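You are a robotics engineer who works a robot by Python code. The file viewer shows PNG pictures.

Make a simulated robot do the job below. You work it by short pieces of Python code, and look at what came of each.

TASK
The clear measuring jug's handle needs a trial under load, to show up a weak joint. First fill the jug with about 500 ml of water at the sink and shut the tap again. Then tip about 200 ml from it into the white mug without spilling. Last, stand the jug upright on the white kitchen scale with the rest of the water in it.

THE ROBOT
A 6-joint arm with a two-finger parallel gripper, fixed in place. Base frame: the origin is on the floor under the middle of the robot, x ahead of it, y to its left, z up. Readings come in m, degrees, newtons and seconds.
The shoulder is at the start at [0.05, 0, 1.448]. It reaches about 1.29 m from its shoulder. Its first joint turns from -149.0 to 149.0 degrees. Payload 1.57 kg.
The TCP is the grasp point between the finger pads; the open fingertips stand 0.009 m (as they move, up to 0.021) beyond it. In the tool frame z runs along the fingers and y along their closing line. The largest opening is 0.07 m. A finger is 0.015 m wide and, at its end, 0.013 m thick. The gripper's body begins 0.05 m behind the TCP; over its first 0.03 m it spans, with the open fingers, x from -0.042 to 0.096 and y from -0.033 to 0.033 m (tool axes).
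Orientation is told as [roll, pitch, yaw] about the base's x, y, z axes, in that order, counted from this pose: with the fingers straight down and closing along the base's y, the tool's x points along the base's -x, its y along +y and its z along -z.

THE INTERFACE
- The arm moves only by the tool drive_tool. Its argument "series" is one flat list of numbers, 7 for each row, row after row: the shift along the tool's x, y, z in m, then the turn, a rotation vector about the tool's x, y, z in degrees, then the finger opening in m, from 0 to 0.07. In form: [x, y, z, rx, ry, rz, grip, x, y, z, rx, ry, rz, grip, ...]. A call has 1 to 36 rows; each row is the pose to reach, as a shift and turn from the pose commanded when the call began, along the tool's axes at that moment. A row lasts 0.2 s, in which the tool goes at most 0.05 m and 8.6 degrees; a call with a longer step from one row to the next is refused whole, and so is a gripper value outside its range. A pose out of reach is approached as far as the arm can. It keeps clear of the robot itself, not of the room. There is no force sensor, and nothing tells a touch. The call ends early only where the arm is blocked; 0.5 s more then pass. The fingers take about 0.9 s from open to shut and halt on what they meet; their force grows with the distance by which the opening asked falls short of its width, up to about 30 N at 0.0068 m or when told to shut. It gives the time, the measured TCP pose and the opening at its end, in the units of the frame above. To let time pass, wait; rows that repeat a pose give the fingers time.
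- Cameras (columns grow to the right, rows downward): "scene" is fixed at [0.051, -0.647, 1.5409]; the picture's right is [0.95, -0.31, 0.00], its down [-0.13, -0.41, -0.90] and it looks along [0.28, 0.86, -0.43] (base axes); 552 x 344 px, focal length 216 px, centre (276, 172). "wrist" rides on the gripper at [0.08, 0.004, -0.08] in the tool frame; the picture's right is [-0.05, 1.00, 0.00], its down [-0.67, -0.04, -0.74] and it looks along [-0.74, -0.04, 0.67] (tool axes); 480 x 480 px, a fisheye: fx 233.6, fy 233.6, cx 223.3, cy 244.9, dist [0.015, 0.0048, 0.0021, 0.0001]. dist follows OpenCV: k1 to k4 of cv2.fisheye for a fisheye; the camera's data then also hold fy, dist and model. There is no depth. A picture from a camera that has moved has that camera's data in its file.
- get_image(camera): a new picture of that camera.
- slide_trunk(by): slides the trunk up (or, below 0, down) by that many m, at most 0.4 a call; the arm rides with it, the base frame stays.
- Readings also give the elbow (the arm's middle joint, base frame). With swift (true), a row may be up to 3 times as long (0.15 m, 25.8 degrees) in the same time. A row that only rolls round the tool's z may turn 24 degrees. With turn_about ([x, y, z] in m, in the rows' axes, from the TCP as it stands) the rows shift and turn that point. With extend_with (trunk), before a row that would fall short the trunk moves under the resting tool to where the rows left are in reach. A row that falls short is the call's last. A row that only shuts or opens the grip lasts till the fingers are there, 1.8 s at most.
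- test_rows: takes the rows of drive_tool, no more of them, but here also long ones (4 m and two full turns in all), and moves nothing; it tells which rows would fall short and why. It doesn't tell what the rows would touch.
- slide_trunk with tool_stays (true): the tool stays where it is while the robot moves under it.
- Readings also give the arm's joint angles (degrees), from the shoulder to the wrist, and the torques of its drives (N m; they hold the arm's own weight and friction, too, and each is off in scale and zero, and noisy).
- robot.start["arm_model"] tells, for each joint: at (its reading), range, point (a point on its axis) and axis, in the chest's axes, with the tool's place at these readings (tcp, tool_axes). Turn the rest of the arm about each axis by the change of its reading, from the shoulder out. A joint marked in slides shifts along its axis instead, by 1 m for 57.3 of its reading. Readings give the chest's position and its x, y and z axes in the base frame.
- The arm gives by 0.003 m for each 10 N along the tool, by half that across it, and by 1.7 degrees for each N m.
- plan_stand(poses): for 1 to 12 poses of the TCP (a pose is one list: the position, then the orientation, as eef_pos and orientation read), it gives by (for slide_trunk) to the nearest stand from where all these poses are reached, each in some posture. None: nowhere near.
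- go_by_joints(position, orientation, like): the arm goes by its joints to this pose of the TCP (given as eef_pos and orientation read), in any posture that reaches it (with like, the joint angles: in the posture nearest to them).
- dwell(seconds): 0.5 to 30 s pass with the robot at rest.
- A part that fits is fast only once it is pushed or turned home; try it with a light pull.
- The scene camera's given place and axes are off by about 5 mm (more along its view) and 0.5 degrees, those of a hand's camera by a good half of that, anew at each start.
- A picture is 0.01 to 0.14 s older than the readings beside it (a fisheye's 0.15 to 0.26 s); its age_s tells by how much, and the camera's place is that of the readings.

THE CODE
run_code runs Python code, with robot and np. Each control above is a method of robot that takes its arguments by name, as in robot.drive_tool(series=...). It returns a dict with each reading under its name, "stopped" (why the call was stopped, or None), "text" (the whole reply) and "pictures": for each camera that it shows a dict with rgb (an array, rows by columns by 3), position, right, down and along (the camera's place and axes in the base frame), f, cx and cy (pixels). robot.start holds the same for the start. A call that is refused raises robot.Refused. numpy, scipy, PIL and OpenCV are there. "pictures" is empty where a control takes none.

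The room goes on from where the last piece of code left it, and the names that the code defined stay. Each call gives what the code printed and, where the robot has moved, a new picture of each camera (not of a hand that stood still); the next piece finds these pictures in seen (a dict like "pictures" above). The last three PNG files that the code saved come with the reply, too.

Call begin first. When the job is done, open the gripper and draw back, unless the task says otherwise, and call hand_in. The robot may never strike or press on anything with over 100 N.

Request:
begin()

```text
The code runs in /workdir/runs/start0.
time: 0.0
eef_pos: [0.6551, -0.1652, 1.2607]
orientation: [0.0, 0.0, 0.0]
grip_width: 0.0692
joint angles: [15.4, 0.0, 4.7, 3.7, 0.0, -90.0, -15.4]
joint torques: [-0.04, 0.0, -0.01, -0.03, 0.0, -0.04, -0.01]
elbow: [0.5582, -0.1397, 1.449]
trunk travel left (down, up): [-0.943, 0.027]
chest position: [-0.0006, -0.0012, 1.4472]
chest axes: [[1.0, 0.0, -0.0001], [0.0, 1.0, 0.0], [0.0001, 0.0, 1.0]]
at 0 s; pictures: scene, wrist
```

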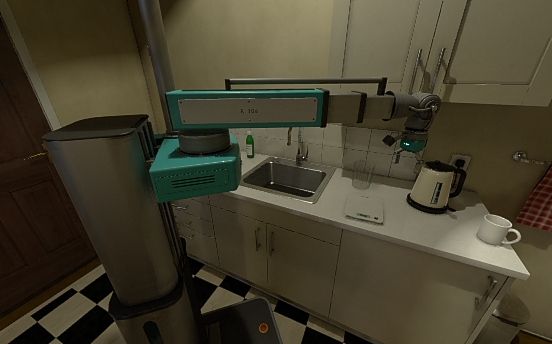

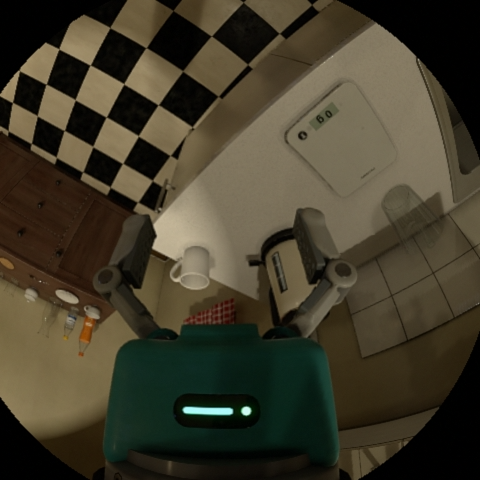

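```python
import pprint, cv2
from PIL import Image
s=robot.start
for k,v in s.items():
    if k!='pictures': print(k, v)
for c,p in s['pictures'].items():
    print(c,{k:v for k,v in p.items() if k!='rgb'})
def up(img,name,f=3,box=None,gain=1.0):
    if box is not None:
        img=img[box[1]:box[3],box[0]:box[2]]
    im=np.clip(img.astype(float)*gain,0,255).astype(np.uint8)
    im=cv2.resize(im,None,fx=f,fy=f,interpolation=cv2.INTER_CUBIC)
    Image.fromarray(im).save(name)
up(s['pictures']['scene']['rgb'],'a.png',4,(220,100,552,300),1.4)
up(s['pictures']['wrist']['rgb'],'b.png',2.5,None,1.4)
```

```text
stopped None
text time: 0.0
eef_pos: [0.6551, -0.1652, 1.2607]
orientation: [0.0, 0.0, 0.0]
grip_width: 0.0692
joint angles: [15.4, 0.0, 4.7, 3.7, 0.0, -90.0, -15.4]
joint torques: [-0.04, 0.0, -0.01, -0.03, 0.0, -0.04, -0.01]
elbow: [0.5582, -0.1397, 1.449]
trunk travel left (down, up): [-0.943, 0.027]
chest position: [-0.0006, -0.0012, 1.4472]
chest axes: [[1.0, 0.0, -0.0001], [0.0, 1.0, 0.0], [0.0001, 0.0, 1.0]]
time 0.0
eef_pos [0.6551, -0.1652, 1.2607]
orientation [0.0, 0.0, 0.0]
grip_width 0.0692
joint angles [15.4, 0.0, 4.7, 3.7, 0.0, -90.0, -15.4]
joint torques [-0.04, 0.0, -0.01, -0.03, 0.0, -0.04, -0.01]
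elbow [0.5582, -0.1397, 1.449]
trunk travel left (down, up) [-0.943, 0.027]
chest position [-0.0006, -0.0012, 1.4472]
chest axes [[1.0, 0.0, -0.0001], [0.0, 1.0, 0.0], [0.0001, 0.0, 1.0]]
arm_model {'at': [15.36, 0.0, 4.7, 3.7, 0.0, -90.0, -15.36], 'range': [[-147.0, 147.0], [0.0, 0.0], [0.0, 18.0], [0.0, 18.0], [-164.0, 164.0], [-115.0, 115.0], [-172.0, 172.0]], 'point': [[0.0499, 0.0, -0.1098], [0.0499, 0.0, 0.0002], [0.476, -0.1171, 0.0002], [0.5577, -0.1395, 0.0002], [0.5577, -0.1395, 0.0002], [0.6541, -0.166, 0.0002], [0.6541, -0.166, -0.0648]], 'axis': [[0.0001, 0.0, -1.0], [0.0, 0.0, 0.0], [0.9643, -0.2649, 0.0001], [0.9643, -0.2649, 0.0001], [0.9643, -0.2649, 0.0001], [-0.2649, -0.9643, 0.0], [0.0001, 0.0, -1.0]], 'slides': [False, False, True, True, False, False, False], 'tcp': [0.6541, -0.166, -0.1859], 'tool_axes': [[-1.0, 0.0, -0.0001], [0.0, 1.0, 0.0], [0.0001, 0.0, -1.0]]}
scene {'position': array([ 0.051 , -0.647 ,  1.5409]), 'right': array([ 0.9501, -0.3121,  0.    ]), 'down': array([-0.1331, -0.4053, -0.9044]), 'along': array([ 0.2822,  0.8593, -0.4266]), 'f': 215.7, 'cx': 276.0, 'cy': 172.0, 'age_s': 0.044}
wrist {'position': array([ 0.574 , -0.1622,  1.3416]), 'right': array([0.0528, 0.9986, 0.0013]), 'down': array([ 0.6654, -0.0362,  0.7456]), 'along': array([ 0.7447, -0.0385, -0.6664]), 'f': 233.6, 'cx': 223.3, 'cy': 244.9, 'fy': 233.6, 'dist': array([0.015 , 0.0048, 0.0021, 0.0001]), 'model': 'fisheye', 'age_s': 0.232}
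at 0 s; pictures: a.png, b.png
```

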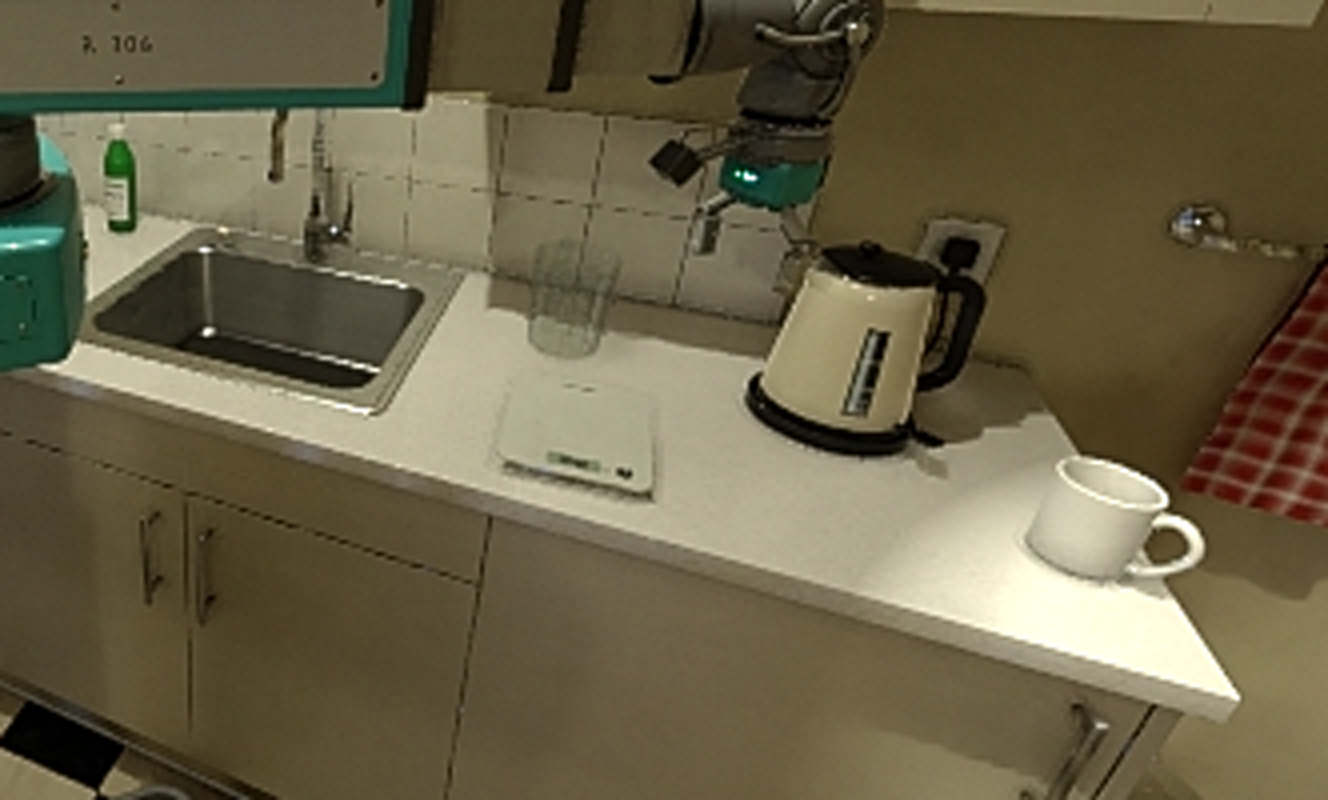

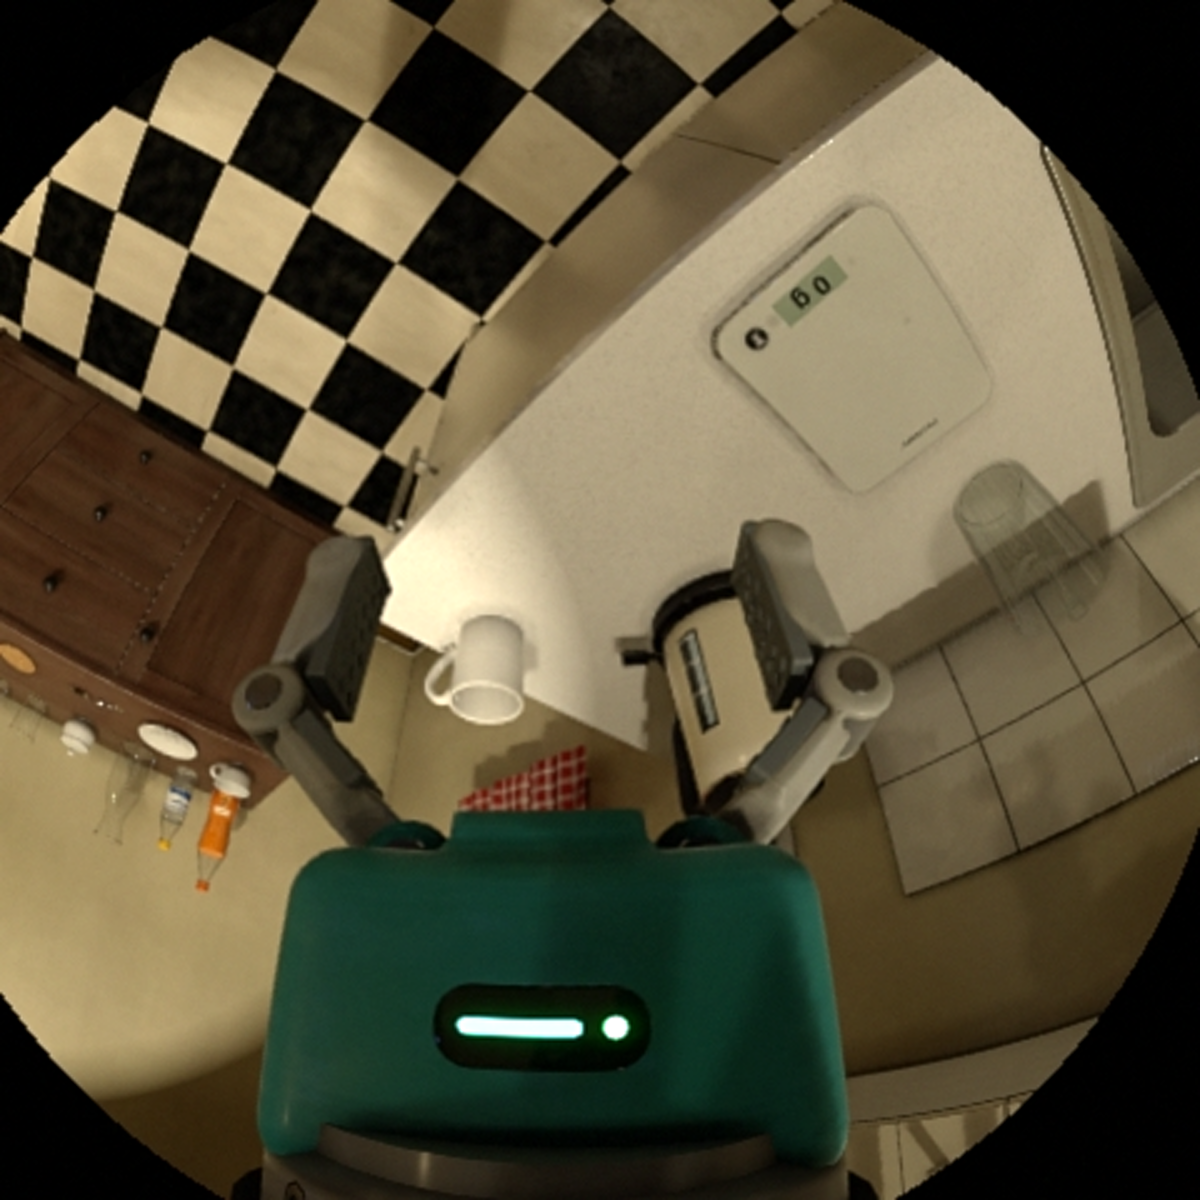

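```python
from scipy.spatial.transform import Rotation as Rot
from scipy.optimize import least_squares
np.set_printoptions(precision=4,suppress=True,linewidth=150)
def ray(p,u,v):
    x=(u-p['cx'])/p['f']; y=(v-p['cy'])/p.get('fy',p['f'])
    if p.get('model')=='fisheye':
        td=np.hypot(x,y); th=td; k=p['dist']
        for i in range(20):
            th=td/(1+k[0]*th**2+k[1]*th**4+k[2]*th**6+k[3]*th**8)
        d=np.array([x/td*np.sin(th),y/td*np.sin(th),np.cos(th)]) if td>1e-9 else np.array([0,0,1.])
    else: d=np.array([x,y,1.])
    d=d[0]*np.array(p['right'])+d[1]*np.array(p['down'])+d[2]*np.array(p['along'])
    return np.array(p['position'],float),d/np.linalg.norm(d)
def proj(p,X):
    X=np.atleast_2d(np.array(X,float))-p['position']
    x=X@p['right'];y=X@p['down'];z=X@p['along']
    if p.get('model')=='fisheye':
        r=np.hypot(x,y)+1e-12; th=np.arctan2(r,z);k=p['dist']
        td=th*(1+k[0]*th**2+k[1]*th**4+k[2]*th**6+k[3]*th**8)
        return np.stack([p['cx']+p['f']*td*x/r,p['cy']+p['fy']*td*y/r],1)
    return np.stack([p['cx']+p['f']*x/z,p['cy']+p['f']*y/z],1)
def tri(*obs):
    A=np.zeros((3,3));b=np.zeros(3);rs=[]
    for p,u,v in obs:
        o,d=ray(p,u,v);M=np.eye(3)-np.outer(d,d);A+=M;b+=M@o;rs.append((o,M))
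    X=np.linalg.solve(A,b)
    return X,np.array([np.linalg.norm(M@(X-o)) for o,M in rs])
def onz(p,u,v,z):
    o,d=ray(p,u,v);return o+d*(z-o[2])/d[2]
S0=s['pictures']['scene'];W0=s['pictures']['wrist']
def sa(x,y): return (S0,220+(x+.5)/4-.5,100+(y+.5)/4-.5)
def wb(x,y): return (W0,(x+.5)/2.5-.5,(y+.5)/2.5-.5)
print('scale button',tri(sa(624,472),wb(757,339)))
print('disp',tri(sa(574,461),wb(810,291)))
print('counter corner',tri(sa(1240,697),wb(383,560)))
print('counter back corner',tri(sa(1030,368),wb(647,751)))
print('sink corner front',tri(sa(378,413),wb(1043,146)))
print('sink corner back',tri(sa(467,270),wb(1137,507)))
print('mug rim c',tri(sa(1112,482),wb(487,702)))
print('jug base c',tri(sa(565,338),wb(988,497)))
print('tile corner',tri(sa(820,130),wb(908,895)))
```

```text
scale button (array([ 0.7367, -0.0225,  0.9287]), array([0.0012, 0.0012]))
disp (array([0.6951, 0.0131, 0.9292]), array([0.0019, 0.0019]))
counter corner (array([ 1.0341, -0.4065,  0.8771]), array([0.0338, 0.0338]))
counter back corner (array([ 1.2569, -0.0863,  0.9948]), array([0.0144, 0.0144]))
sink corner front (array([0.5436, 0.2096, 0.9059]), array([0.003, 0.003]))
sink corner back (array([0.877 , 0.5237, 0.9322]), array([0., 0.]))
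mug rim c (array([ 1.0913, -0.2663,  1.0057]), array([0.0029, 0.0029]))
jug base c (array([0.8775, 0.2609, 0.9326]), array([0.0012, 0.0012]))
tile corner (array([1.1455, 0.1688, 1.2404]), array([0.0059, 0.0059]))
at 0 s; pictures: none, as the robot has not moved
```

```python
for z in (0.90,0.91,0.92):
    print(z)
    for n,o in [('front R',sa(1240,697)),('front m',sa(700,541)),('front L',sa(100,381)),('back R',sa(1030,368)),('back m',sa(490,280)),('sinkFR',sa(378,413)),('sinkBR',sa(467,270)),('sinkBL',sa(200,226)),('tap',sa(314,260)),('w front',wb(935,57)),('w front2',wb(543,388)),('w backR',wb(647,751)),('w sinkFR',wb(1043,146)),('w sinkBR',wb(1137,507))]:
        print('  ',n,onz(*o,z))
up(S0['rgb'],'a.png',4,(200,0,552,200),1.5)
```

```text
0.9
   front R [ 1.0543 -0.4211  0.9   ]
   front m [ 0.7622 -0.1182  0.9   ]
   front L [0.2103 0.41   0.9   ]
   back R [1.5069 0.0223 0.9   ]
   back m [0.9354 0.5345 0.9   ]
   sinkFR [0.5479 0.213  0.9   ]
   sinkBR [0.9207 0.5855 0.9   ]
   sinkBL [0.5208 0.9521 0.9   ]
   tap [0.6733 0.7154 0.9   ]
   w front [0.5005 0.1049 0.9   ]
   w front2 [ 0.7902 -0.1862  0.9   ]
   w backR [ 1.4055 -0.0648  0.9   ]
   w sinkFR [0.5418 0.2183 0.9   ]
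   w sinkBR [0.9008 0.5776 0.9   ]
0.91
   front R [ 1.0386 -0.4246  0.91  ]
   front m [ 0.7511 -0.1264  0.91  ]
   front L [0.2078 0.3935 0.91  ]
   back R [1.4842 0.0118 0.91  ]
   back m [0.9216 0.5161 0.91  ]
   sinkFR [0.5401 0.1996 0.91  ]
   sinkBR [0.9071 0.5663 0.91  ]
   sinkBL [0.5135 0.9272 0.91  ]
   tap [0.6636 0.6942 0.91  ]
   w front [0.5022 0.0989 0.91  ]
   w front2 [ 0.7853 -0.1856  0.91  ]
   w backR [ 1.3867 -0.067   0.91  ]
   w sinkFR [0.5426 0.2097 0.91  ]
   w sinkBR [0.8934 0.5609 0.91  ]
0.92
   front R [ 1.023  -0.4282  0.92  ]
   front m [ 0.74   -0.1347  0.92  ]
   front L [0.2053 0.377  0.92  ]
   back R [1.4614 0.0014 0.92  ]
   back m [0.9078 0.4976 0.92  ]
   sinkFR [0.5323 0.1861 0.92  ]
   sinkBR [0.8935 0.5471 0.92  ]
   sinkBL [0.5061 0.9022 0.92  ]
   tap [0.6539 0.6729 0.92  ]
   w front [0.5038 0.0928 0.92  ]
   w front2 [ 0.7804 -0.1851  0.92  ]
   w backR [ 1.3679 -0.0692  0.92  ]
   w sinkFR [0.5433 0.2011 0.92  ]
   w sinkBR [0.886  0.5441 0.92  ]
at 0 s; pictures: a.png
```

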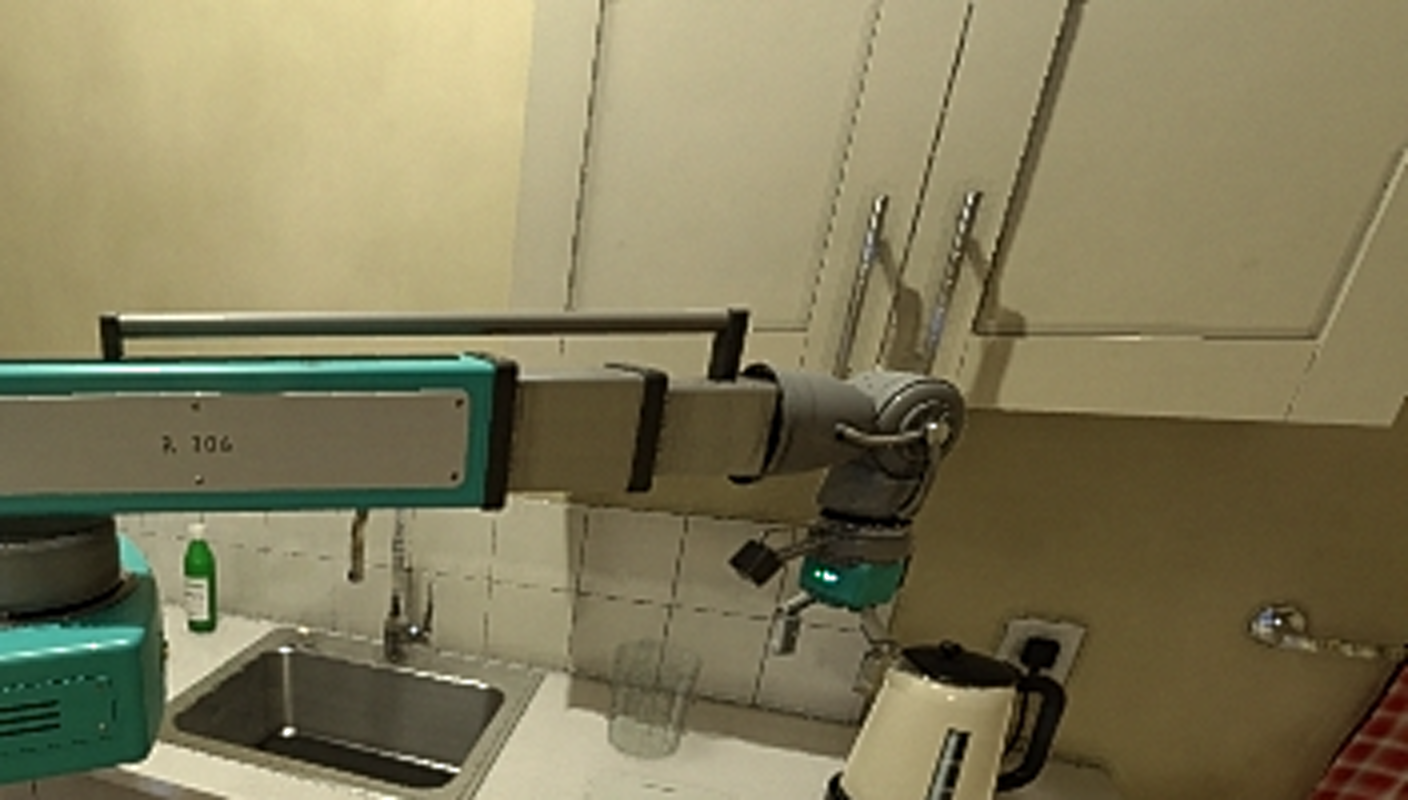

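```python
R0=np.diag([-1.,1,-1])
U=np.array([1,-1,0])/2**.5; V=np.array([1,1,0])/2**.5; Z=np.array([0,0,1.])
def uvz(u,v,z): return u*U+v*V+z*Z
def touv(X): X=np.array(X); return np.stack([X@U,X@V,X@Z],-1)
def Rof(rpy): return Rot.from_euler('xyz',rpy,degrees=True).as_matrix()@R0
def rpyof(R): return Rot.from_matrix(R@R0.T).as_euler('xyz',degrees=True)
def rv(ax,deg): ax=np.array(ax,float); return Rot.from_rotvec(ax/np.linalg.norm(ax)*np.radians(deg)).as_matrix()
class St: pass
st=St(); st.p=np.array(s['eef_pos']); st.R=Rof(s['orientation']); st.g=0.07; st.last=s
def show(r):
    print('t',r['time'],'pos',r['eef_pos'],'uv',touv(r['eef_pos']),'ori',r['orientation'],'g',r['grip_width'],'stopped',r['stopped'])
    print('   q',r['joint angles'],'tau',r['joint torques'],'chest z',r['chest position'][2])
def mkrows(poses):
    out=[]
    for p,R,g in poses:
        out+=list(st.R.T@(p-st.p))+list(Rot.from_matrix(st.R.T@R).as_rotvec(degrees=True))+[g]
    return [float(x) for x in out]
def interp(p0,Ra,p1,Rb,g,dp=0.03,da=6.0,smooth=False):
    w=Rot.from_matrix(Ra.T@Rb).as_rotvec()
    n=max(np.linalg.norm(p1-p0)/dp,np.degrees(np.linalg.norm(w))/da)
    if smooth: n*=1.57
    n=max(1,int(np.ceil(n)))
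    out=[]
    for i in range(1,n+1):
        t=i/n
        if smooth: t=.5-.5*np.cos(np.pi*t)
        out.append((p0+(p1-p0)*t,Ra@Rot.from_rotvec(w*t).as_matrix(),g))
    return out
def run(poses,quiet=False,**kw):
    for i in range(0,len(poses),36):
        ch=poses[i:i+36]
        r=robot.drive_tool(series=mkrows(ch),**kw)
        st.last=r
        st.p,st.R,st.g=ch[-1]
        if r['stopped']:
            print('STOPPED',r['text']); break
    if not quiet: show(r)
    return r
def move(p=None,R=None,g=None,dp=0.03,da=6.0,smooth=False,**kw):
    p=st.p if p is None else np.array(p,float); R=st.R if R is None else R; g=st.g if g is None else g
    return run(interp(st.p,st.R,p,R,g,dp,da,smooth),**kw)
def test(poses):
    r=robot.test_rows(series=mkrows(poses)); print(r['text'])
def sync(r=None):
    r=r or st.last; st.p=np.array(r['eef_pos']); st.R=Rof(r['orientation'])
def pic(c='wrist'):
    return robot.get_image(camera=c)['pictures'][c]
p1=uvz(0.45,0.50,1.2607);R1=Rof([0,0,45])
test([(p1,R1,0.07)])
r=move(p1,R1)
print(r['text'])
```

```text
every row is in reach
t 2.1 pos [0.672, 0.0343, 1.2621] uv [0.4509 0.4994 1.2621] ori [0.0, 0.0, 45.0] g 0.0692 stopped None
   q [-3.2, 0.0, 4.6, 3.6, 0.0, -90.1, -41.9] tau [-0.06, -0.01, -0.26, -0.18, 0.02, -0.02, 0.01] chest z 1.4472
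time: 2.1
eef_pos: [0.672, 0.0343, 1.2621]
orientation: [0.0, 0.0, 45.0]
grip_width: 0.0692
joint angles: [-3.2, 0.0, 4.6, 3.6, 0.0, -90.1, -41.9]
joint torques: [-0.06, -0.01, -0.26, -0.18, 0.02, -0.02, 0.01]
elbow: [0.5709, 0.028, 1.4482]
joints allow a turn about the tool's z of: [210.0, -130.0]
trunk travel left (down, up): [-0.943, 0.027]
chest position: [-0.0004, -0.0014, 1.4472]
chest axes: [[1.0, 0.0, -0.0002], [0.0, 1.0, 0.0001], [0.0002, -0.0001, 1.0]]
at 2 s; pictures: scene, wrist
```

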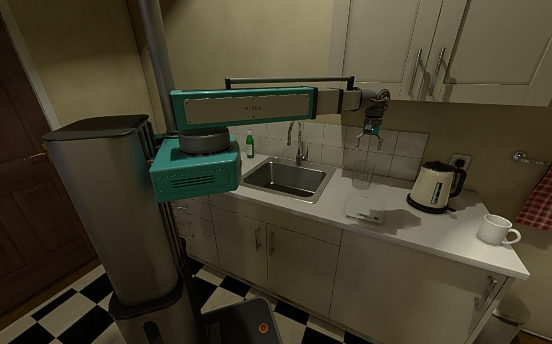

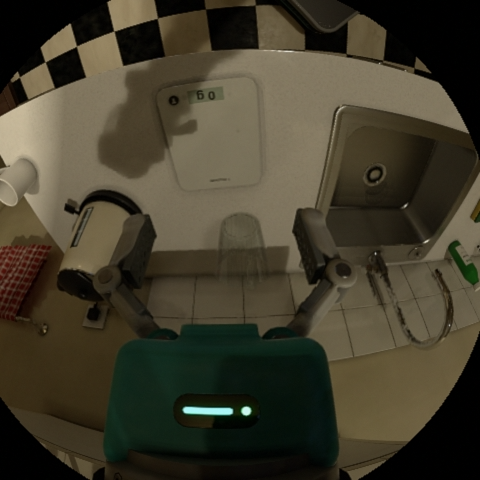

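```python
W1=seen['wrist'];S1=seen['scene']
def enh(img,name,f,box,lo=1,hi=99,rot=False):
    im=img[box[1]:box[3],box[0]:box[2]].astype(np.float32)
    a,b=np.percentile(im,[lo,hi])
    im=cv2.resize(im,None,fx=f,fy=f,interpolation=cv2.INTER_CUBIC)
    im=np.clip((im-a)/(b-a)*255,0,255).astype(np.uint8)
    Image.fromarray(im).save(name)
enh(W1['rgb'],'a.png',8,(190,190,300,310))
enh(S1['rgb'],'b.png',12,(335,145,395,200))
enh(W0['rgb'],'c.png',8,(360,165,470,275))
```

```text
at 2 s; pictures: a.png, b.png, c.png
```

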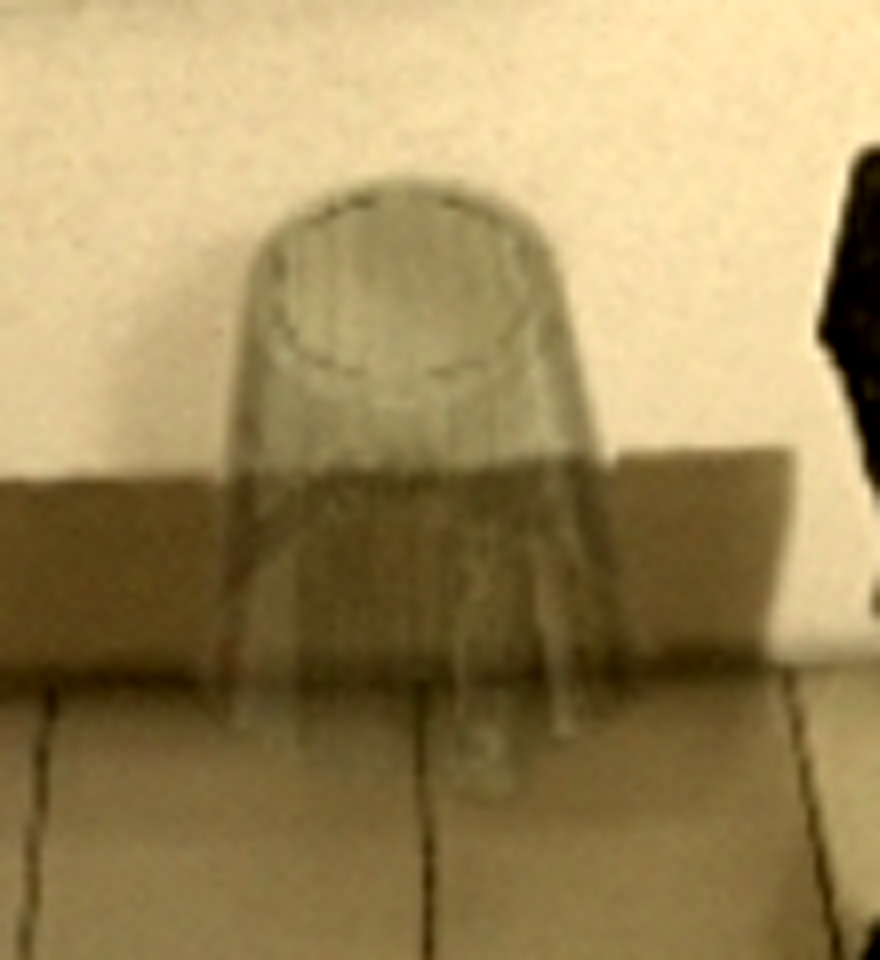

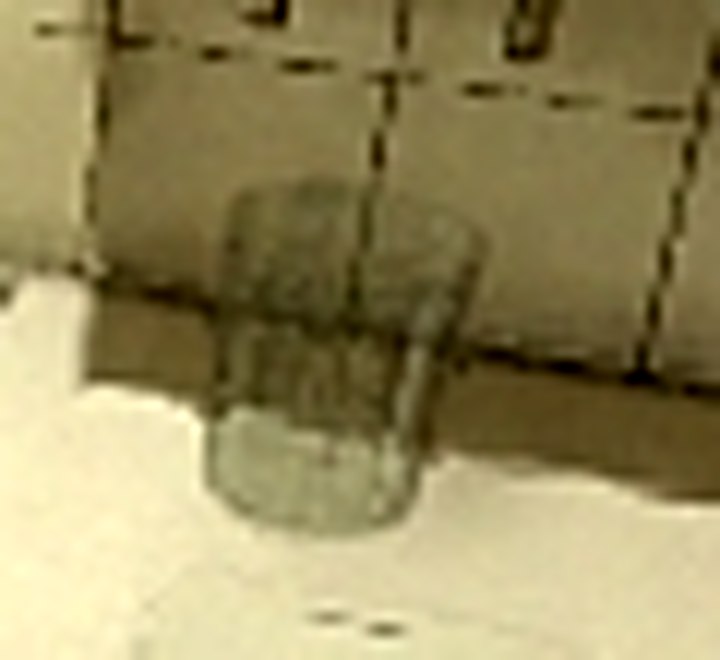

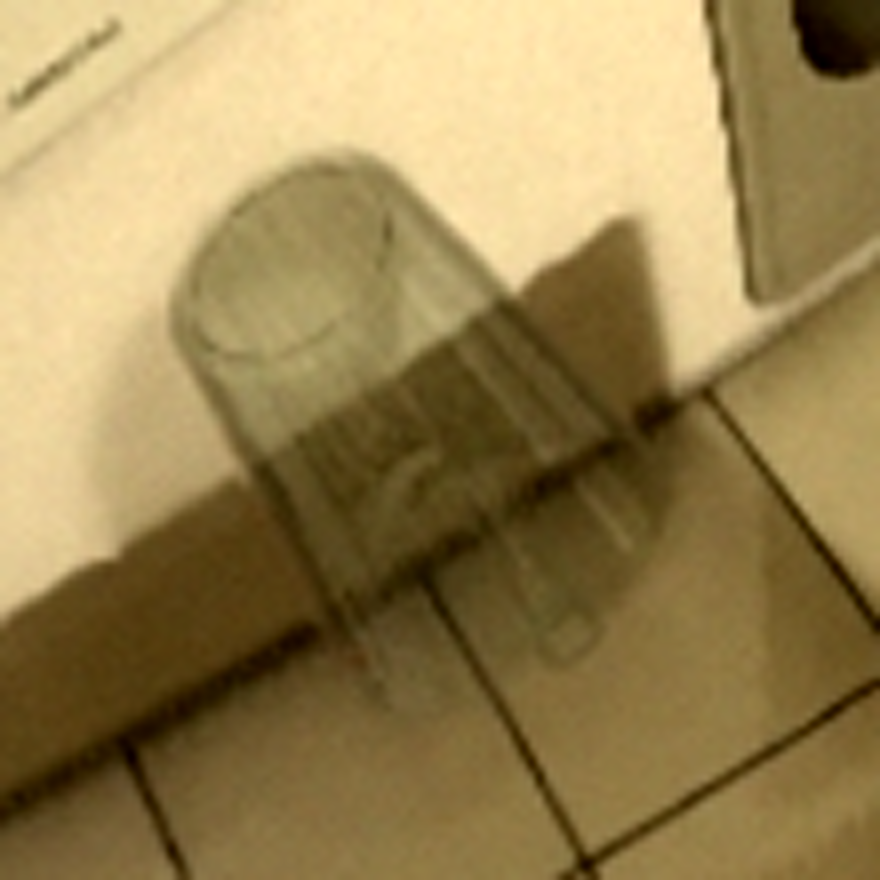

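```python
def onv(p,u,v,vv):
    o,d=ray(p,u,v);return o+d*(vv-o@V)/(d@V)
def onu(p,u,v,uu):
    o,d=ray(p,u,v);return o+d*(uu-o@U)/(d@U)
for vv in (0.66,0.70,0.74):
    print(vv,touv(onv(S1,548,106,vv)),touv(onv(S1,420,101,vv)),touv(onv(S1,330,60,vv)), touv(onv(W1,60,437,vv)), touv(onv(W1,370,445,vv)))
enh(W1['rgb'],'a.png',7,(340,220,480,370))
enh(S1['rgb'],'b.png',10,(235,110,345,210))
enh(W1['rgb'],'c.png',3,(0,340,480,480))
```

```text
0.66 [0.9707 0.66   1.4323] [0.6026 0.66   1.4279] [0.2182 0.66   1.5825] [0.6312 0.66   1.391 ] [0.3168 0.66   1.3901]
0.7 [0.9883 0.7    1.4283] [0.6067 0.7    1.4237] [0.2081 0.7    1.584 ] [0.6621 0.7    1.3993] [0.2954 0.7    1.3982]
0.74 [1.006  0.74   1.4243] [0.6107 0.74   1.4195] [0.1979 0.74   1.5856] [0.693  0.74   1.4076] [0.2739 0.74   1.4063]
at 2 s; pictures: a.png, b.png, c.png
```

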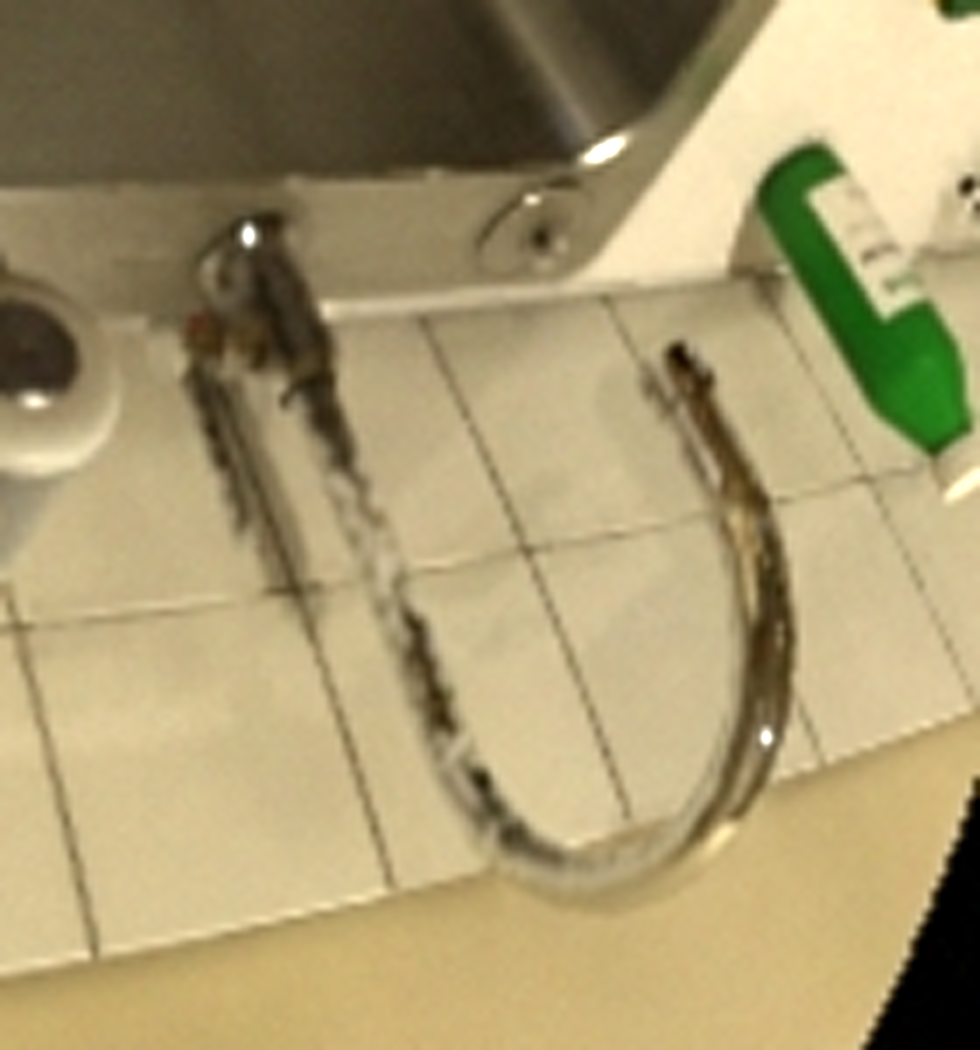

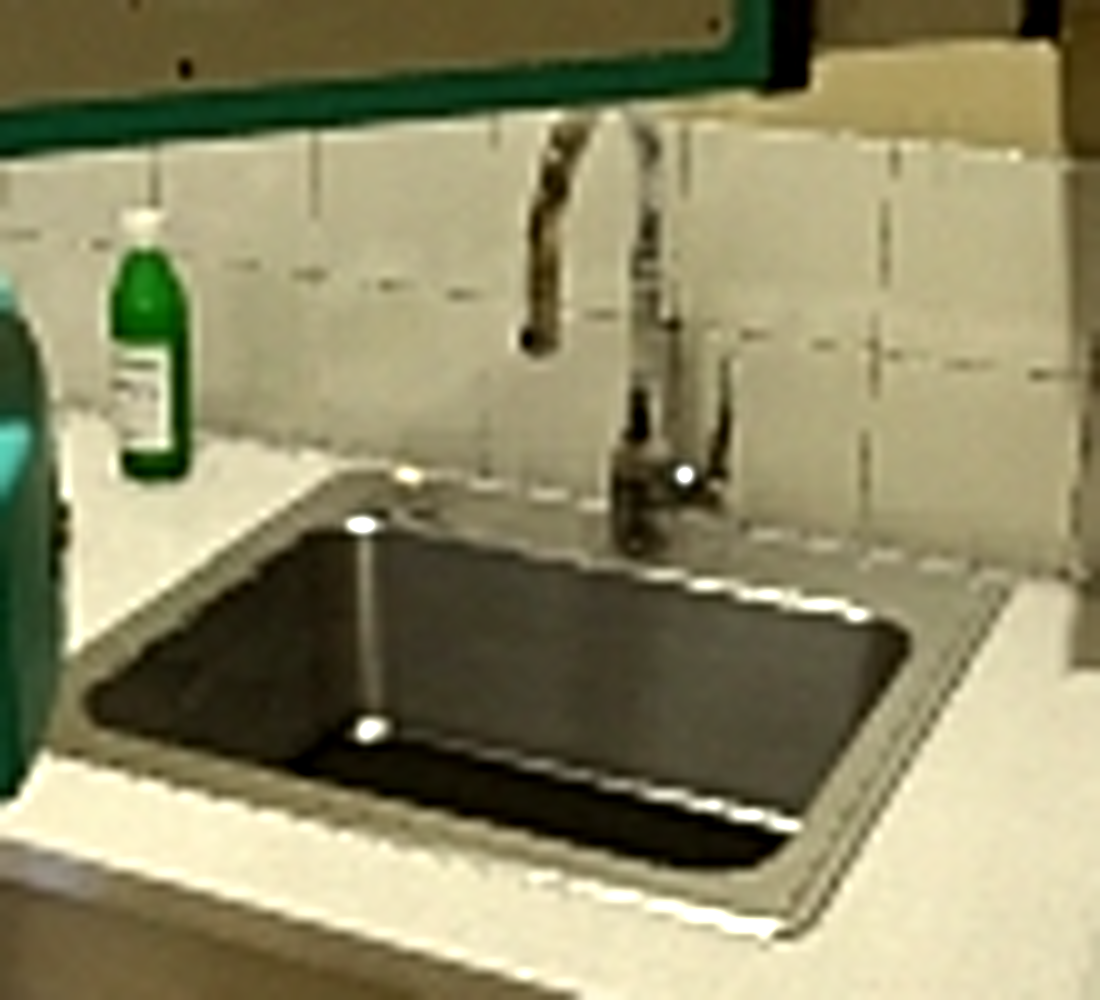

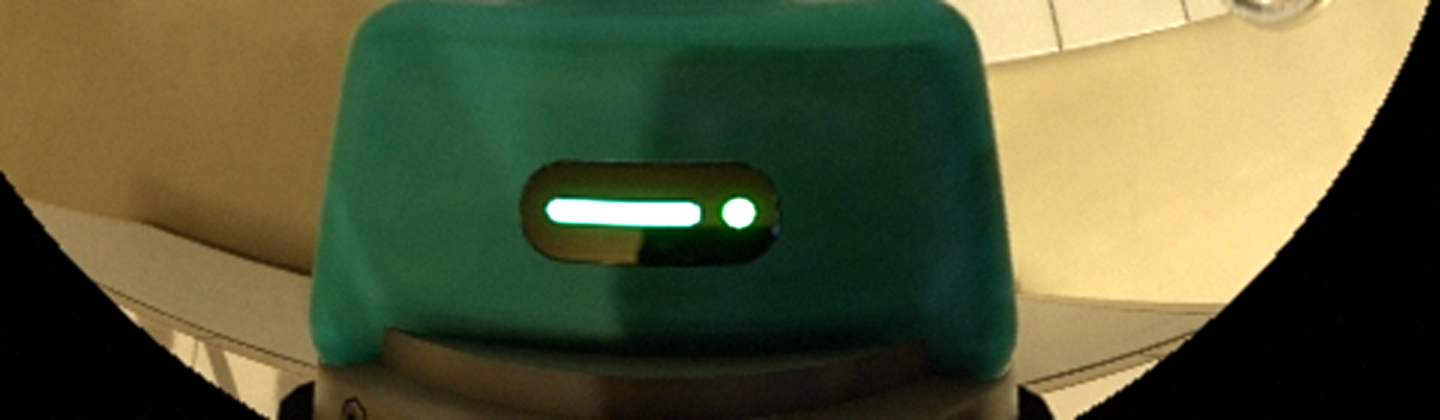

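```python
for dz in (0.02,0.05,0.1,0.2,0.4):
    print(dz); test([(st.p-Z*dz,st.R,0.07)])
print(robot.plan_stand(poses=[list(st.p-Z*0.2)+[0,0,45]])['text'])
def onarm(p,u,v,j1):
    n=np.array([np.sin(np.radians(j1)),np.cos(np.radians(j1)),0]);o,d=ray(p,u,v)
    X=o+d*((np.array([0.05,0,0])-o)@n)/(d@n); return np.hypot(X[0]-.05,X[1]),X[2]
for uv in [(351,76),(226,78),(389,98),(378,89),(378,113),(300,87),(300,119),(205,155),(205,190)]:
    print(uv,onarm(S1,*uv,-3.2))
```

```text
0.02
would fall short: row 1 (row 1: the arm can't take that pose from this posture; short by 0.02 m and 0.0 degrees; no clear posture reaches the last pose from here; with extend_with the robot looks for a place from which the rows are in reach)
0.05
would fall short: row 1 (row 1: the arm can't take that pose from this posture; short by 0.05 m and 0.0 degrees; the last pose is in reach with the trunk moved by -0.05 m; with extend_with the robot looks for a place from which the rows are in reach)
0.1
would fall short: row 1 (row 1: the arm can't take that pose from this posture; short by 0.1 m and 0.0 degrees; the last pose is in reach with the trunk moved by -0.1 m; with extend_with the robot looks for a place from which the rows are in reach)
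0.2
would fall short: row 1 (row 1: the arm can't take that pose from this posture; short by 0.2 m and 0.0 degrees; the last pose is in reach with the trunk moved by -0.2 m; with extend_with the robot looks for a place from which the rows are in reach)
0.4
would fall short: row 1 (row 1: the arm can't take that pose from this posture; short by 0.4 m and 0.0 degrees; the last pose is in reach with the trunk moved by -0.4 m; with extend_with the robot looks for a place from which the rows are in reach)
by: -0.2
(351, 76) (np.float64(0.488202978641882), np.float64(1.5234598787267315))
(226, 78) (np.float64(0.0715800483807788), np.float64(1.5218265565959497))
(389, 98) (np.float64(0.6793975372005653), np.float64(1.4454616283530826))
(378, 89) (np.float64(0.6166506748574417), np.float64(1.4791776166986954))
(378, 113) (np.float64(0.6392969631486827), np.float64(1.3921574988762444))
(300, 87) (np.float64(0.29838010417969324), np.float64(1.4935630769550765))
(300, 119) (np.float64(0.30366052638474605), np.float64(1.3940671332306045))
(205, 155) (np.float64(0.012053427600301689), np.float64(1.3098538823257326))
(205, 190) (np.float64(0.02800030925849044), np.float64(1.1917809342278205))
at 2 s; pictures: scene, wrist
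```

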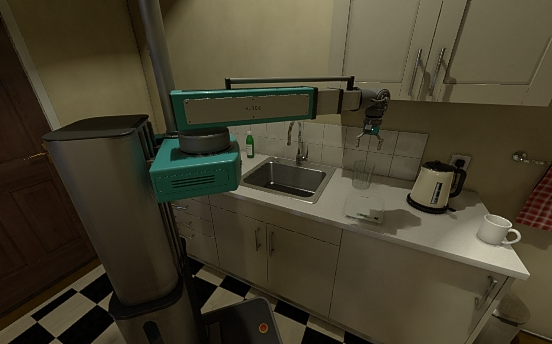

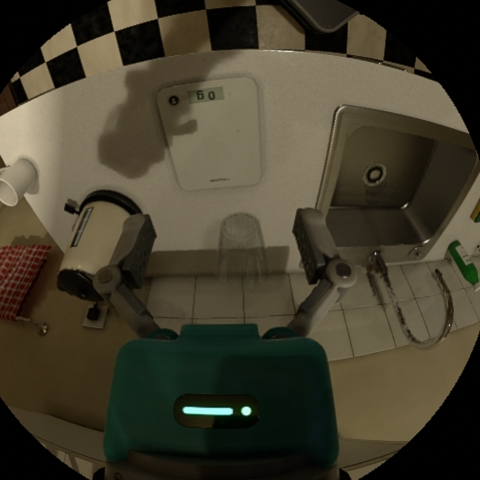

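```python
L=0.1861
def trunk(by,quiet=False):
    z0=st.last['chest position'][2]
    r=robot.slide_trunk(by=float(by)); st.last=r
    st.p=st.p+Z*(r['chest position'][2]-z0)
    if r['stopped']: print('STOPPED',r['text'])
    if not quiet: show(r)
    return r
def wrist(): return st.p-L*st.R[:,2]
def winterp(w0,Ra,w1,Rb,g,dp=0.025,da=5.0,smooth=False):
    return [(w+L*R[:,2],R,g) for w,R,g in interp(w0,Ra,w1,Rb,g,dp,da,smooth)]
def wpath(p=None,R=None,g=None,dp=0.025,da=5.0,smooth=False):
    # TCP xy target; wrist height stays
    R=st.R if R is None else R; g=st.g if g is None else g
    p=st.p if p is None else np.array(p,float)
    w0=wrist(); w1=p-L*R[:,2]; w1[2]=w0[2]
    return winterp(w0,st.R,w1,R,g,dp,da,smooth)
def wmove(p=None,R=None,g=None,dp=0.025,da=5.0,smooth=False,**kw):
    return run(wpath(p,R,g,dp,da,smooth),**kw)
def ik(p,R):
    w=p-L*R[:,2]; d=w[:2]-np.array([0.05,-0.0012]); a=np.arctan2(d[1],d[0]); rad=np.hypot(*d)
    M=rv(Z,-np.degrees(a))@R
    out=[]
    z=M[:,2]
    for sg in (-1,1):
        j6=sg*np.degrees(np.arccos(np.clip(z[0],-1,1)))
        j5=np.degrees(np.arctan2(-z[1]*sg,z[2]*sg))
        B=rv([1,0,0],j5)@rv([0,-1,0],j6+90)@R0
        E=B.T@M; j7=np.degrees(np.arctan2(E[1,0],E[0,0]))
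        out.append(np.round([-np.degrees(a),rad,j5,j6,j7,w[2]],3))
    return out
print(ik(st.p,st.R))
r=trunk(-0.15)
r=wmove(uvz(0.44,0.64,0))
```

```text
[array([ -3.365,   0.623,   0.   , -90.   , -41.635,   1.447]), array([  -3.365,    0.623, -180.   ,   90.   ,  138.365,    1.447])]
t 4.4 pos [0.6709, 0.0344, 1.1122] uv [0.4501 0.4987 1.1122] ori [0.0, -0.1, 45.0] g 0.0692 stopped None
   q [-3.1, 0.0, 4.5, 3.6, 0.2, -89.9, -42.0] tau [-0.47, -0.01, 0.5, 0.43, -0.01, -0.01, 0.03] chest z 1.2978
t 6.1 pos [0.7642, 0.1415, 1.1122] uv [0.4403 0.6404 1.1122] ori [0.0, 0.0, 45.0] g 0.0692 stopped None
   q [-11.1, 0.0, 7.5, 6.6, 0.1, -90.0, -33.9] tau [0.23, -0.02, 0.26, 0.15, 0.07, 0.1, -0.04] chest z 1.2978
at 6 s; pictures: scene, wrist
```

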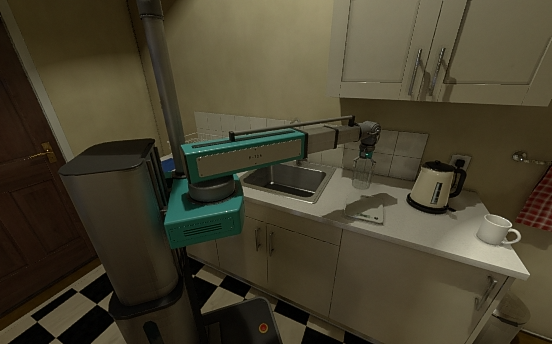

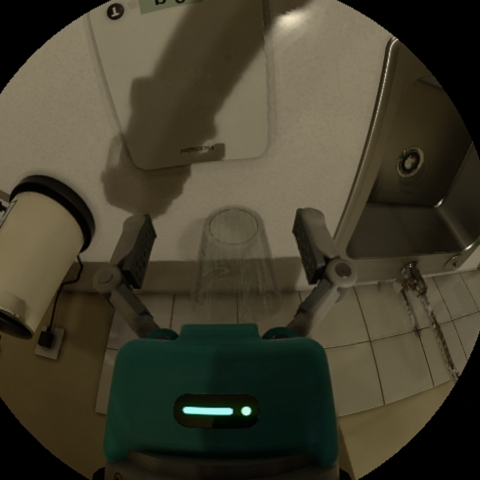

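```python
def avg(c='wrist',n=6):
    ps=[pic(c) for i in range(n)]
    p=dict(ps[-1]); a=np.stack([q['rgb'] for q in ps]).astype(np.float32); p['rgb']=a.mean(0); p['sd']=a.std(0).mean()
    return p
W2=avg(); print(W2['sd'])
enh(W2['rgb'],'a.png',8,(175,195,300,335))
```

```text
2.5590281
at 6 s; pictures: a.png
```

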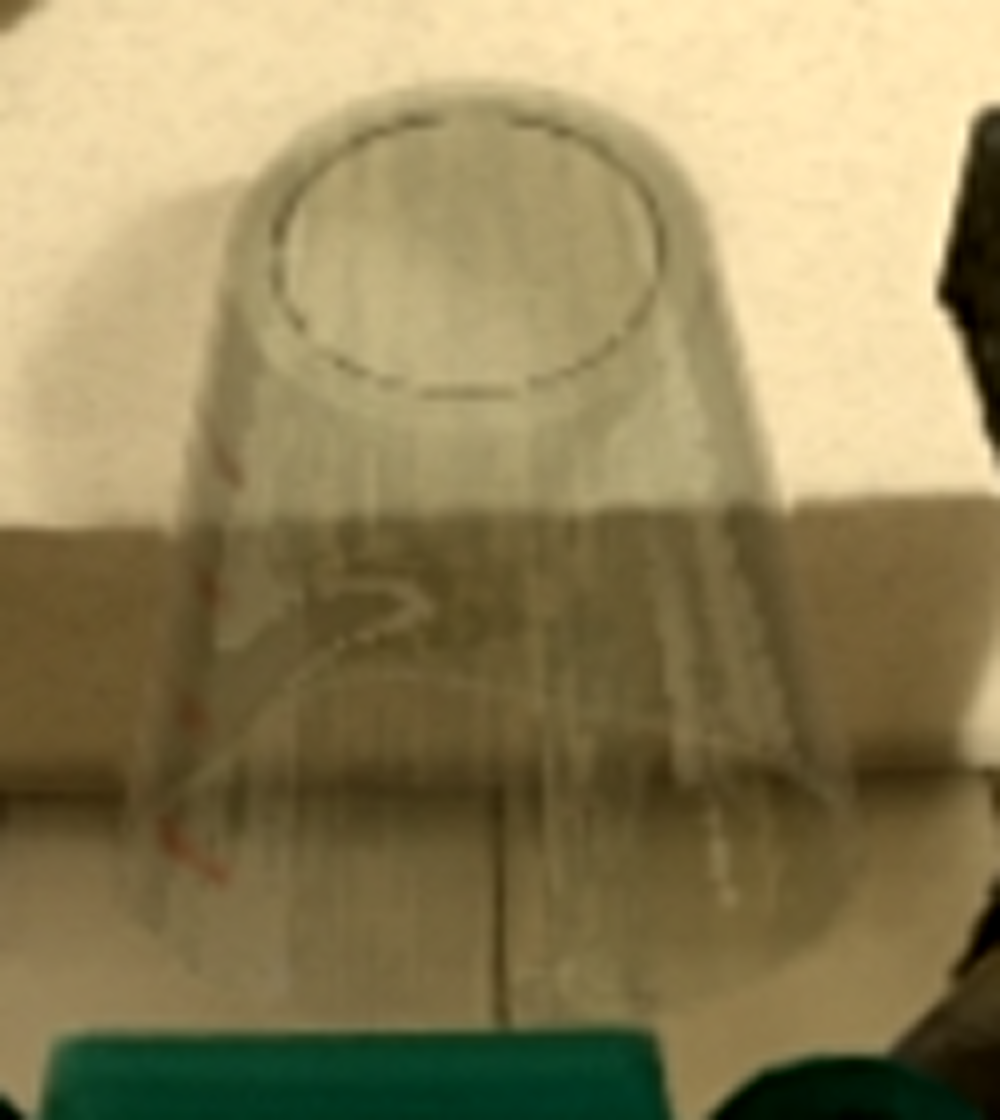

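```python
def E(p,box,f): return lambda x,y:(p,box[0]+(x+.5)/f-.5,box[1]+(y+.5)/f-.5)
e2=E(W2,(175,195),8);e1=E(W1,(190,190),8);e0=E(W0,(360,165),8);es=E(S1,(335,145),12)
X,res=tri(e2(468,257),e1(403,287),e0(290,262));print('base',touv(X),res)
X,res=tri(e1(485,775),e0(568,638));print('handle top',touv(X),res)
for z in (1.04,1.06,1.08):
    print(z,[touv(onz(*e2(x,y),z)) for x,y in [(130,880),(862,860),(370,675)]], [touv(onz(*e1(x,y),z)) for x,y in [(215,670),(635,660)]],[touv(onz(*es(x,y),z)) for x,y in [(228,200),(487,245)]])
```

```text
base [0.4299 0.818  0.9202] [0.0039 0.0049 0.001 ]
handle top [0.4067 0.9166 1.0384] [0.0029 0.0029]
1.04 [array([0.4973, 0.851 , 1.04  ]), array([0.3681, 0.853 , 1.04  ]), array([0.4509, 0.787 , 1.04  ])] [array([0.4833, 0.8494, 1.04  ]), array([0.3647, 0.8518, 1.04  ])] [array([0.3663, 0.8768, 1.04  ]), array([0.4883, 0.874 , 1.04  ])]
1.06 [array([0.4892, 0.8124, 1.06  ]), array([0.3771, 0.8142, 1.06  ]), array([0.449 , 0.7568, 1.06  ])] [array([0.4808, 0.8209, 1.06  ]), array([0.3701, 0.8231, 1.06  ])] [array([0.3714, 0.825 , 1.06  ]), array([0.4885, 0.8223, 1.06  ])]
1.08 [array([0.4811, 0.7738, 1.08  ]), array([0.3861, 0.7753, 1.08  ]), array([0.447 , 0.7267, 1.08  ])] [array([0.4783, 0.7924, 1.08  ]), array([0.3754, 0.7944, 1.08  ])] [array([0.3765, 0.7731, 1.08  ]), array([0.4887, 0.7705, 1.08  ])]
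at 6 s; pictures: none, as the robot has not moved
```

```python
r=wmove(uvz(0.29,0.66,0),Rof([0,0,-45]))
r=wmove(uvz(0.29,0.86,0))
W3=avg()
enh(W3['rgb'],'a.png',6,(140,160,320,335))
```

```text
t 10.3 pos [0.669, 0.2606, 1.1132] uv [0.2888 0.6573 1.1132] ori [0.3, 0.0, -45.0] g 0.0692 stopped None
   q [-22.8, 0.0, 5.9, 5.1, 0.1, -89.8, 67.8] tau [0.09, 0.0, 1.13, 0.83, 0.08, 0.12, 0.04] chest z 1.2978
t 12.4 pos [0.812, 0.4031, 1.1114] uv [0.2891 0.8592 1.1114] ori [0.0, 0.0, -45.0] g 0.0692 stopped None
   q [-27.9, 0.0, 11.4, 10.6, -0.1, -90.0, 72.8] tau [0.01, 0.0, 0.09, 0.06, 0.08, 0.11, 0.01] chest z 1.2978
at 12 s; pictures: scene, wrist, a.png
```

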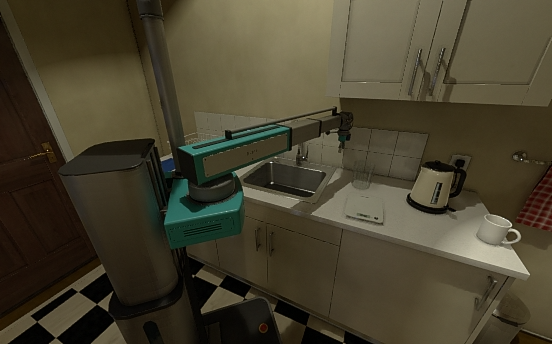

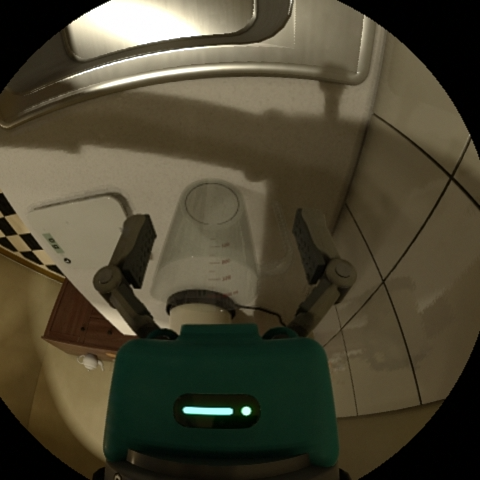

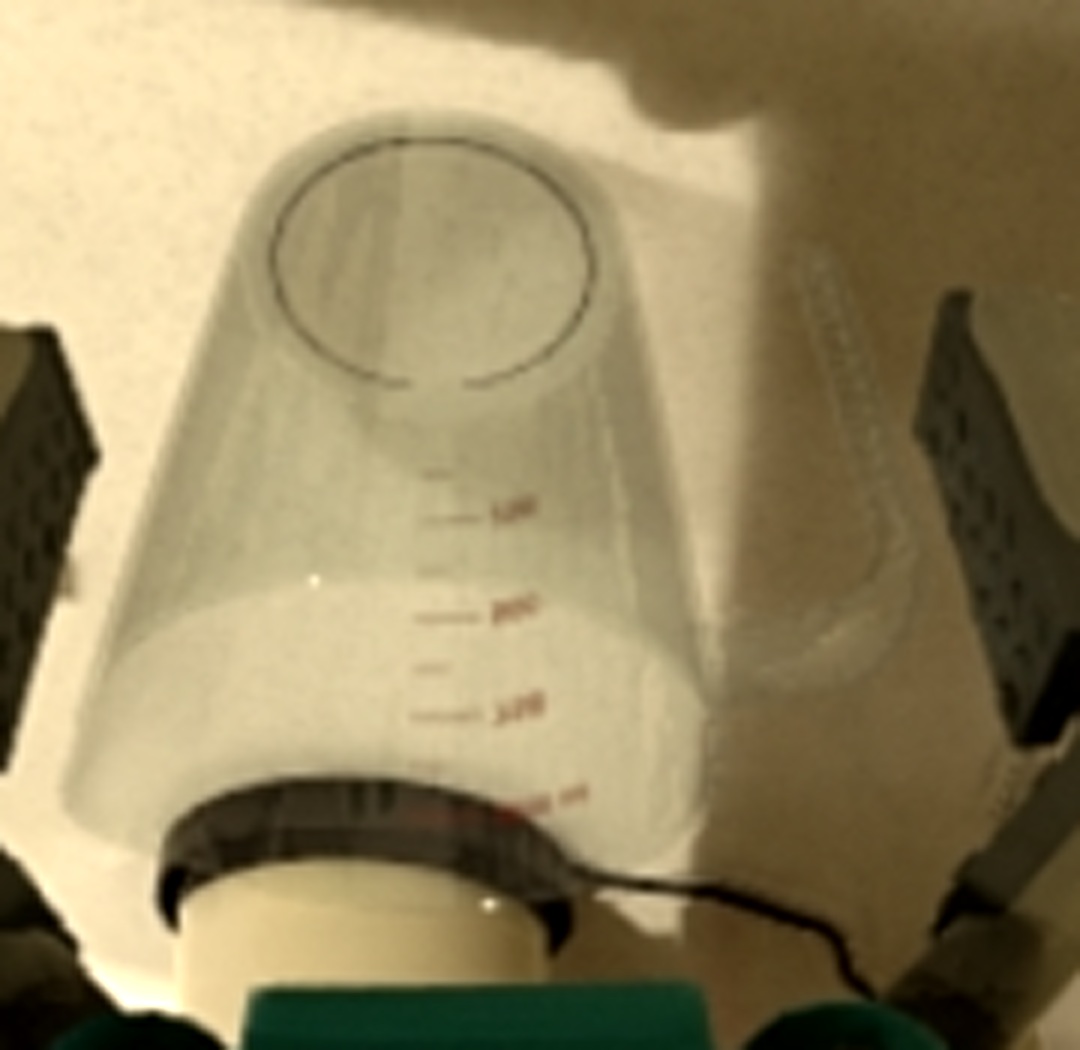

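```python
def Rtool(zdir,xdir):
    z=np.array(zdir,float);z/=np.linalg.norm(z);x=np.array(xdir,float);x=x-z*(x@z);x/=np.linalg.norm(x)
    return np.stack([x,np.cross(z,x),z],1)
def sd(a): return np.sin(np.radians(a))
def cd(a): return np.cos(np.radians(a))
Rv=Rtool(U*sd(30)-Z*cd(30),-U)
print(ik(uvz(0.31,0.88,1.0),Rv))
r=wmove(uvz(0.31,0.88,0),Rv)
r=trunk(1.0-st.p[2])
W4=avg(n=8)
enh(W4['rgb'],'a.png',6,(120,150,320,335))
```

```text
[array([-32.933,   0.865, -29.449, -84.   ,  79.511,   1.161]), array([ -32.933,    0.865,  150.551,   84.   , -100.489,    1.161])]
t 14.0 pos [0.8423, 0.4026, 1.1369] uv [0.3109 0.8803 1.1369] ori [0.0, -30.0, -44.9] g 0.0692 stopped None
   q [-32.9, 0.0, 11.4, 10.6, -29.5, -84.0, 79.4] tau [0.12, -0.02, -0.3, -0.2, -0.48, 0.08, 0.0] chest z 1.2978
t 16.0 pos [0.8403, 0.4026, 1.0017] uv [0.3095 0.8789 1.0017] ori [0.0, -30.0, -44.8] g 0.0692 stopped None
   q [-32.9, 0.0, 11.4, 10.6, -29.4, -84.0, 79.4] tau [0.12, -0.02, -0.1, -0.25, -0.41, 0.16, -0.03] chest z 1.1626
at 16 s; pictures: scene, wrist, a.png
```

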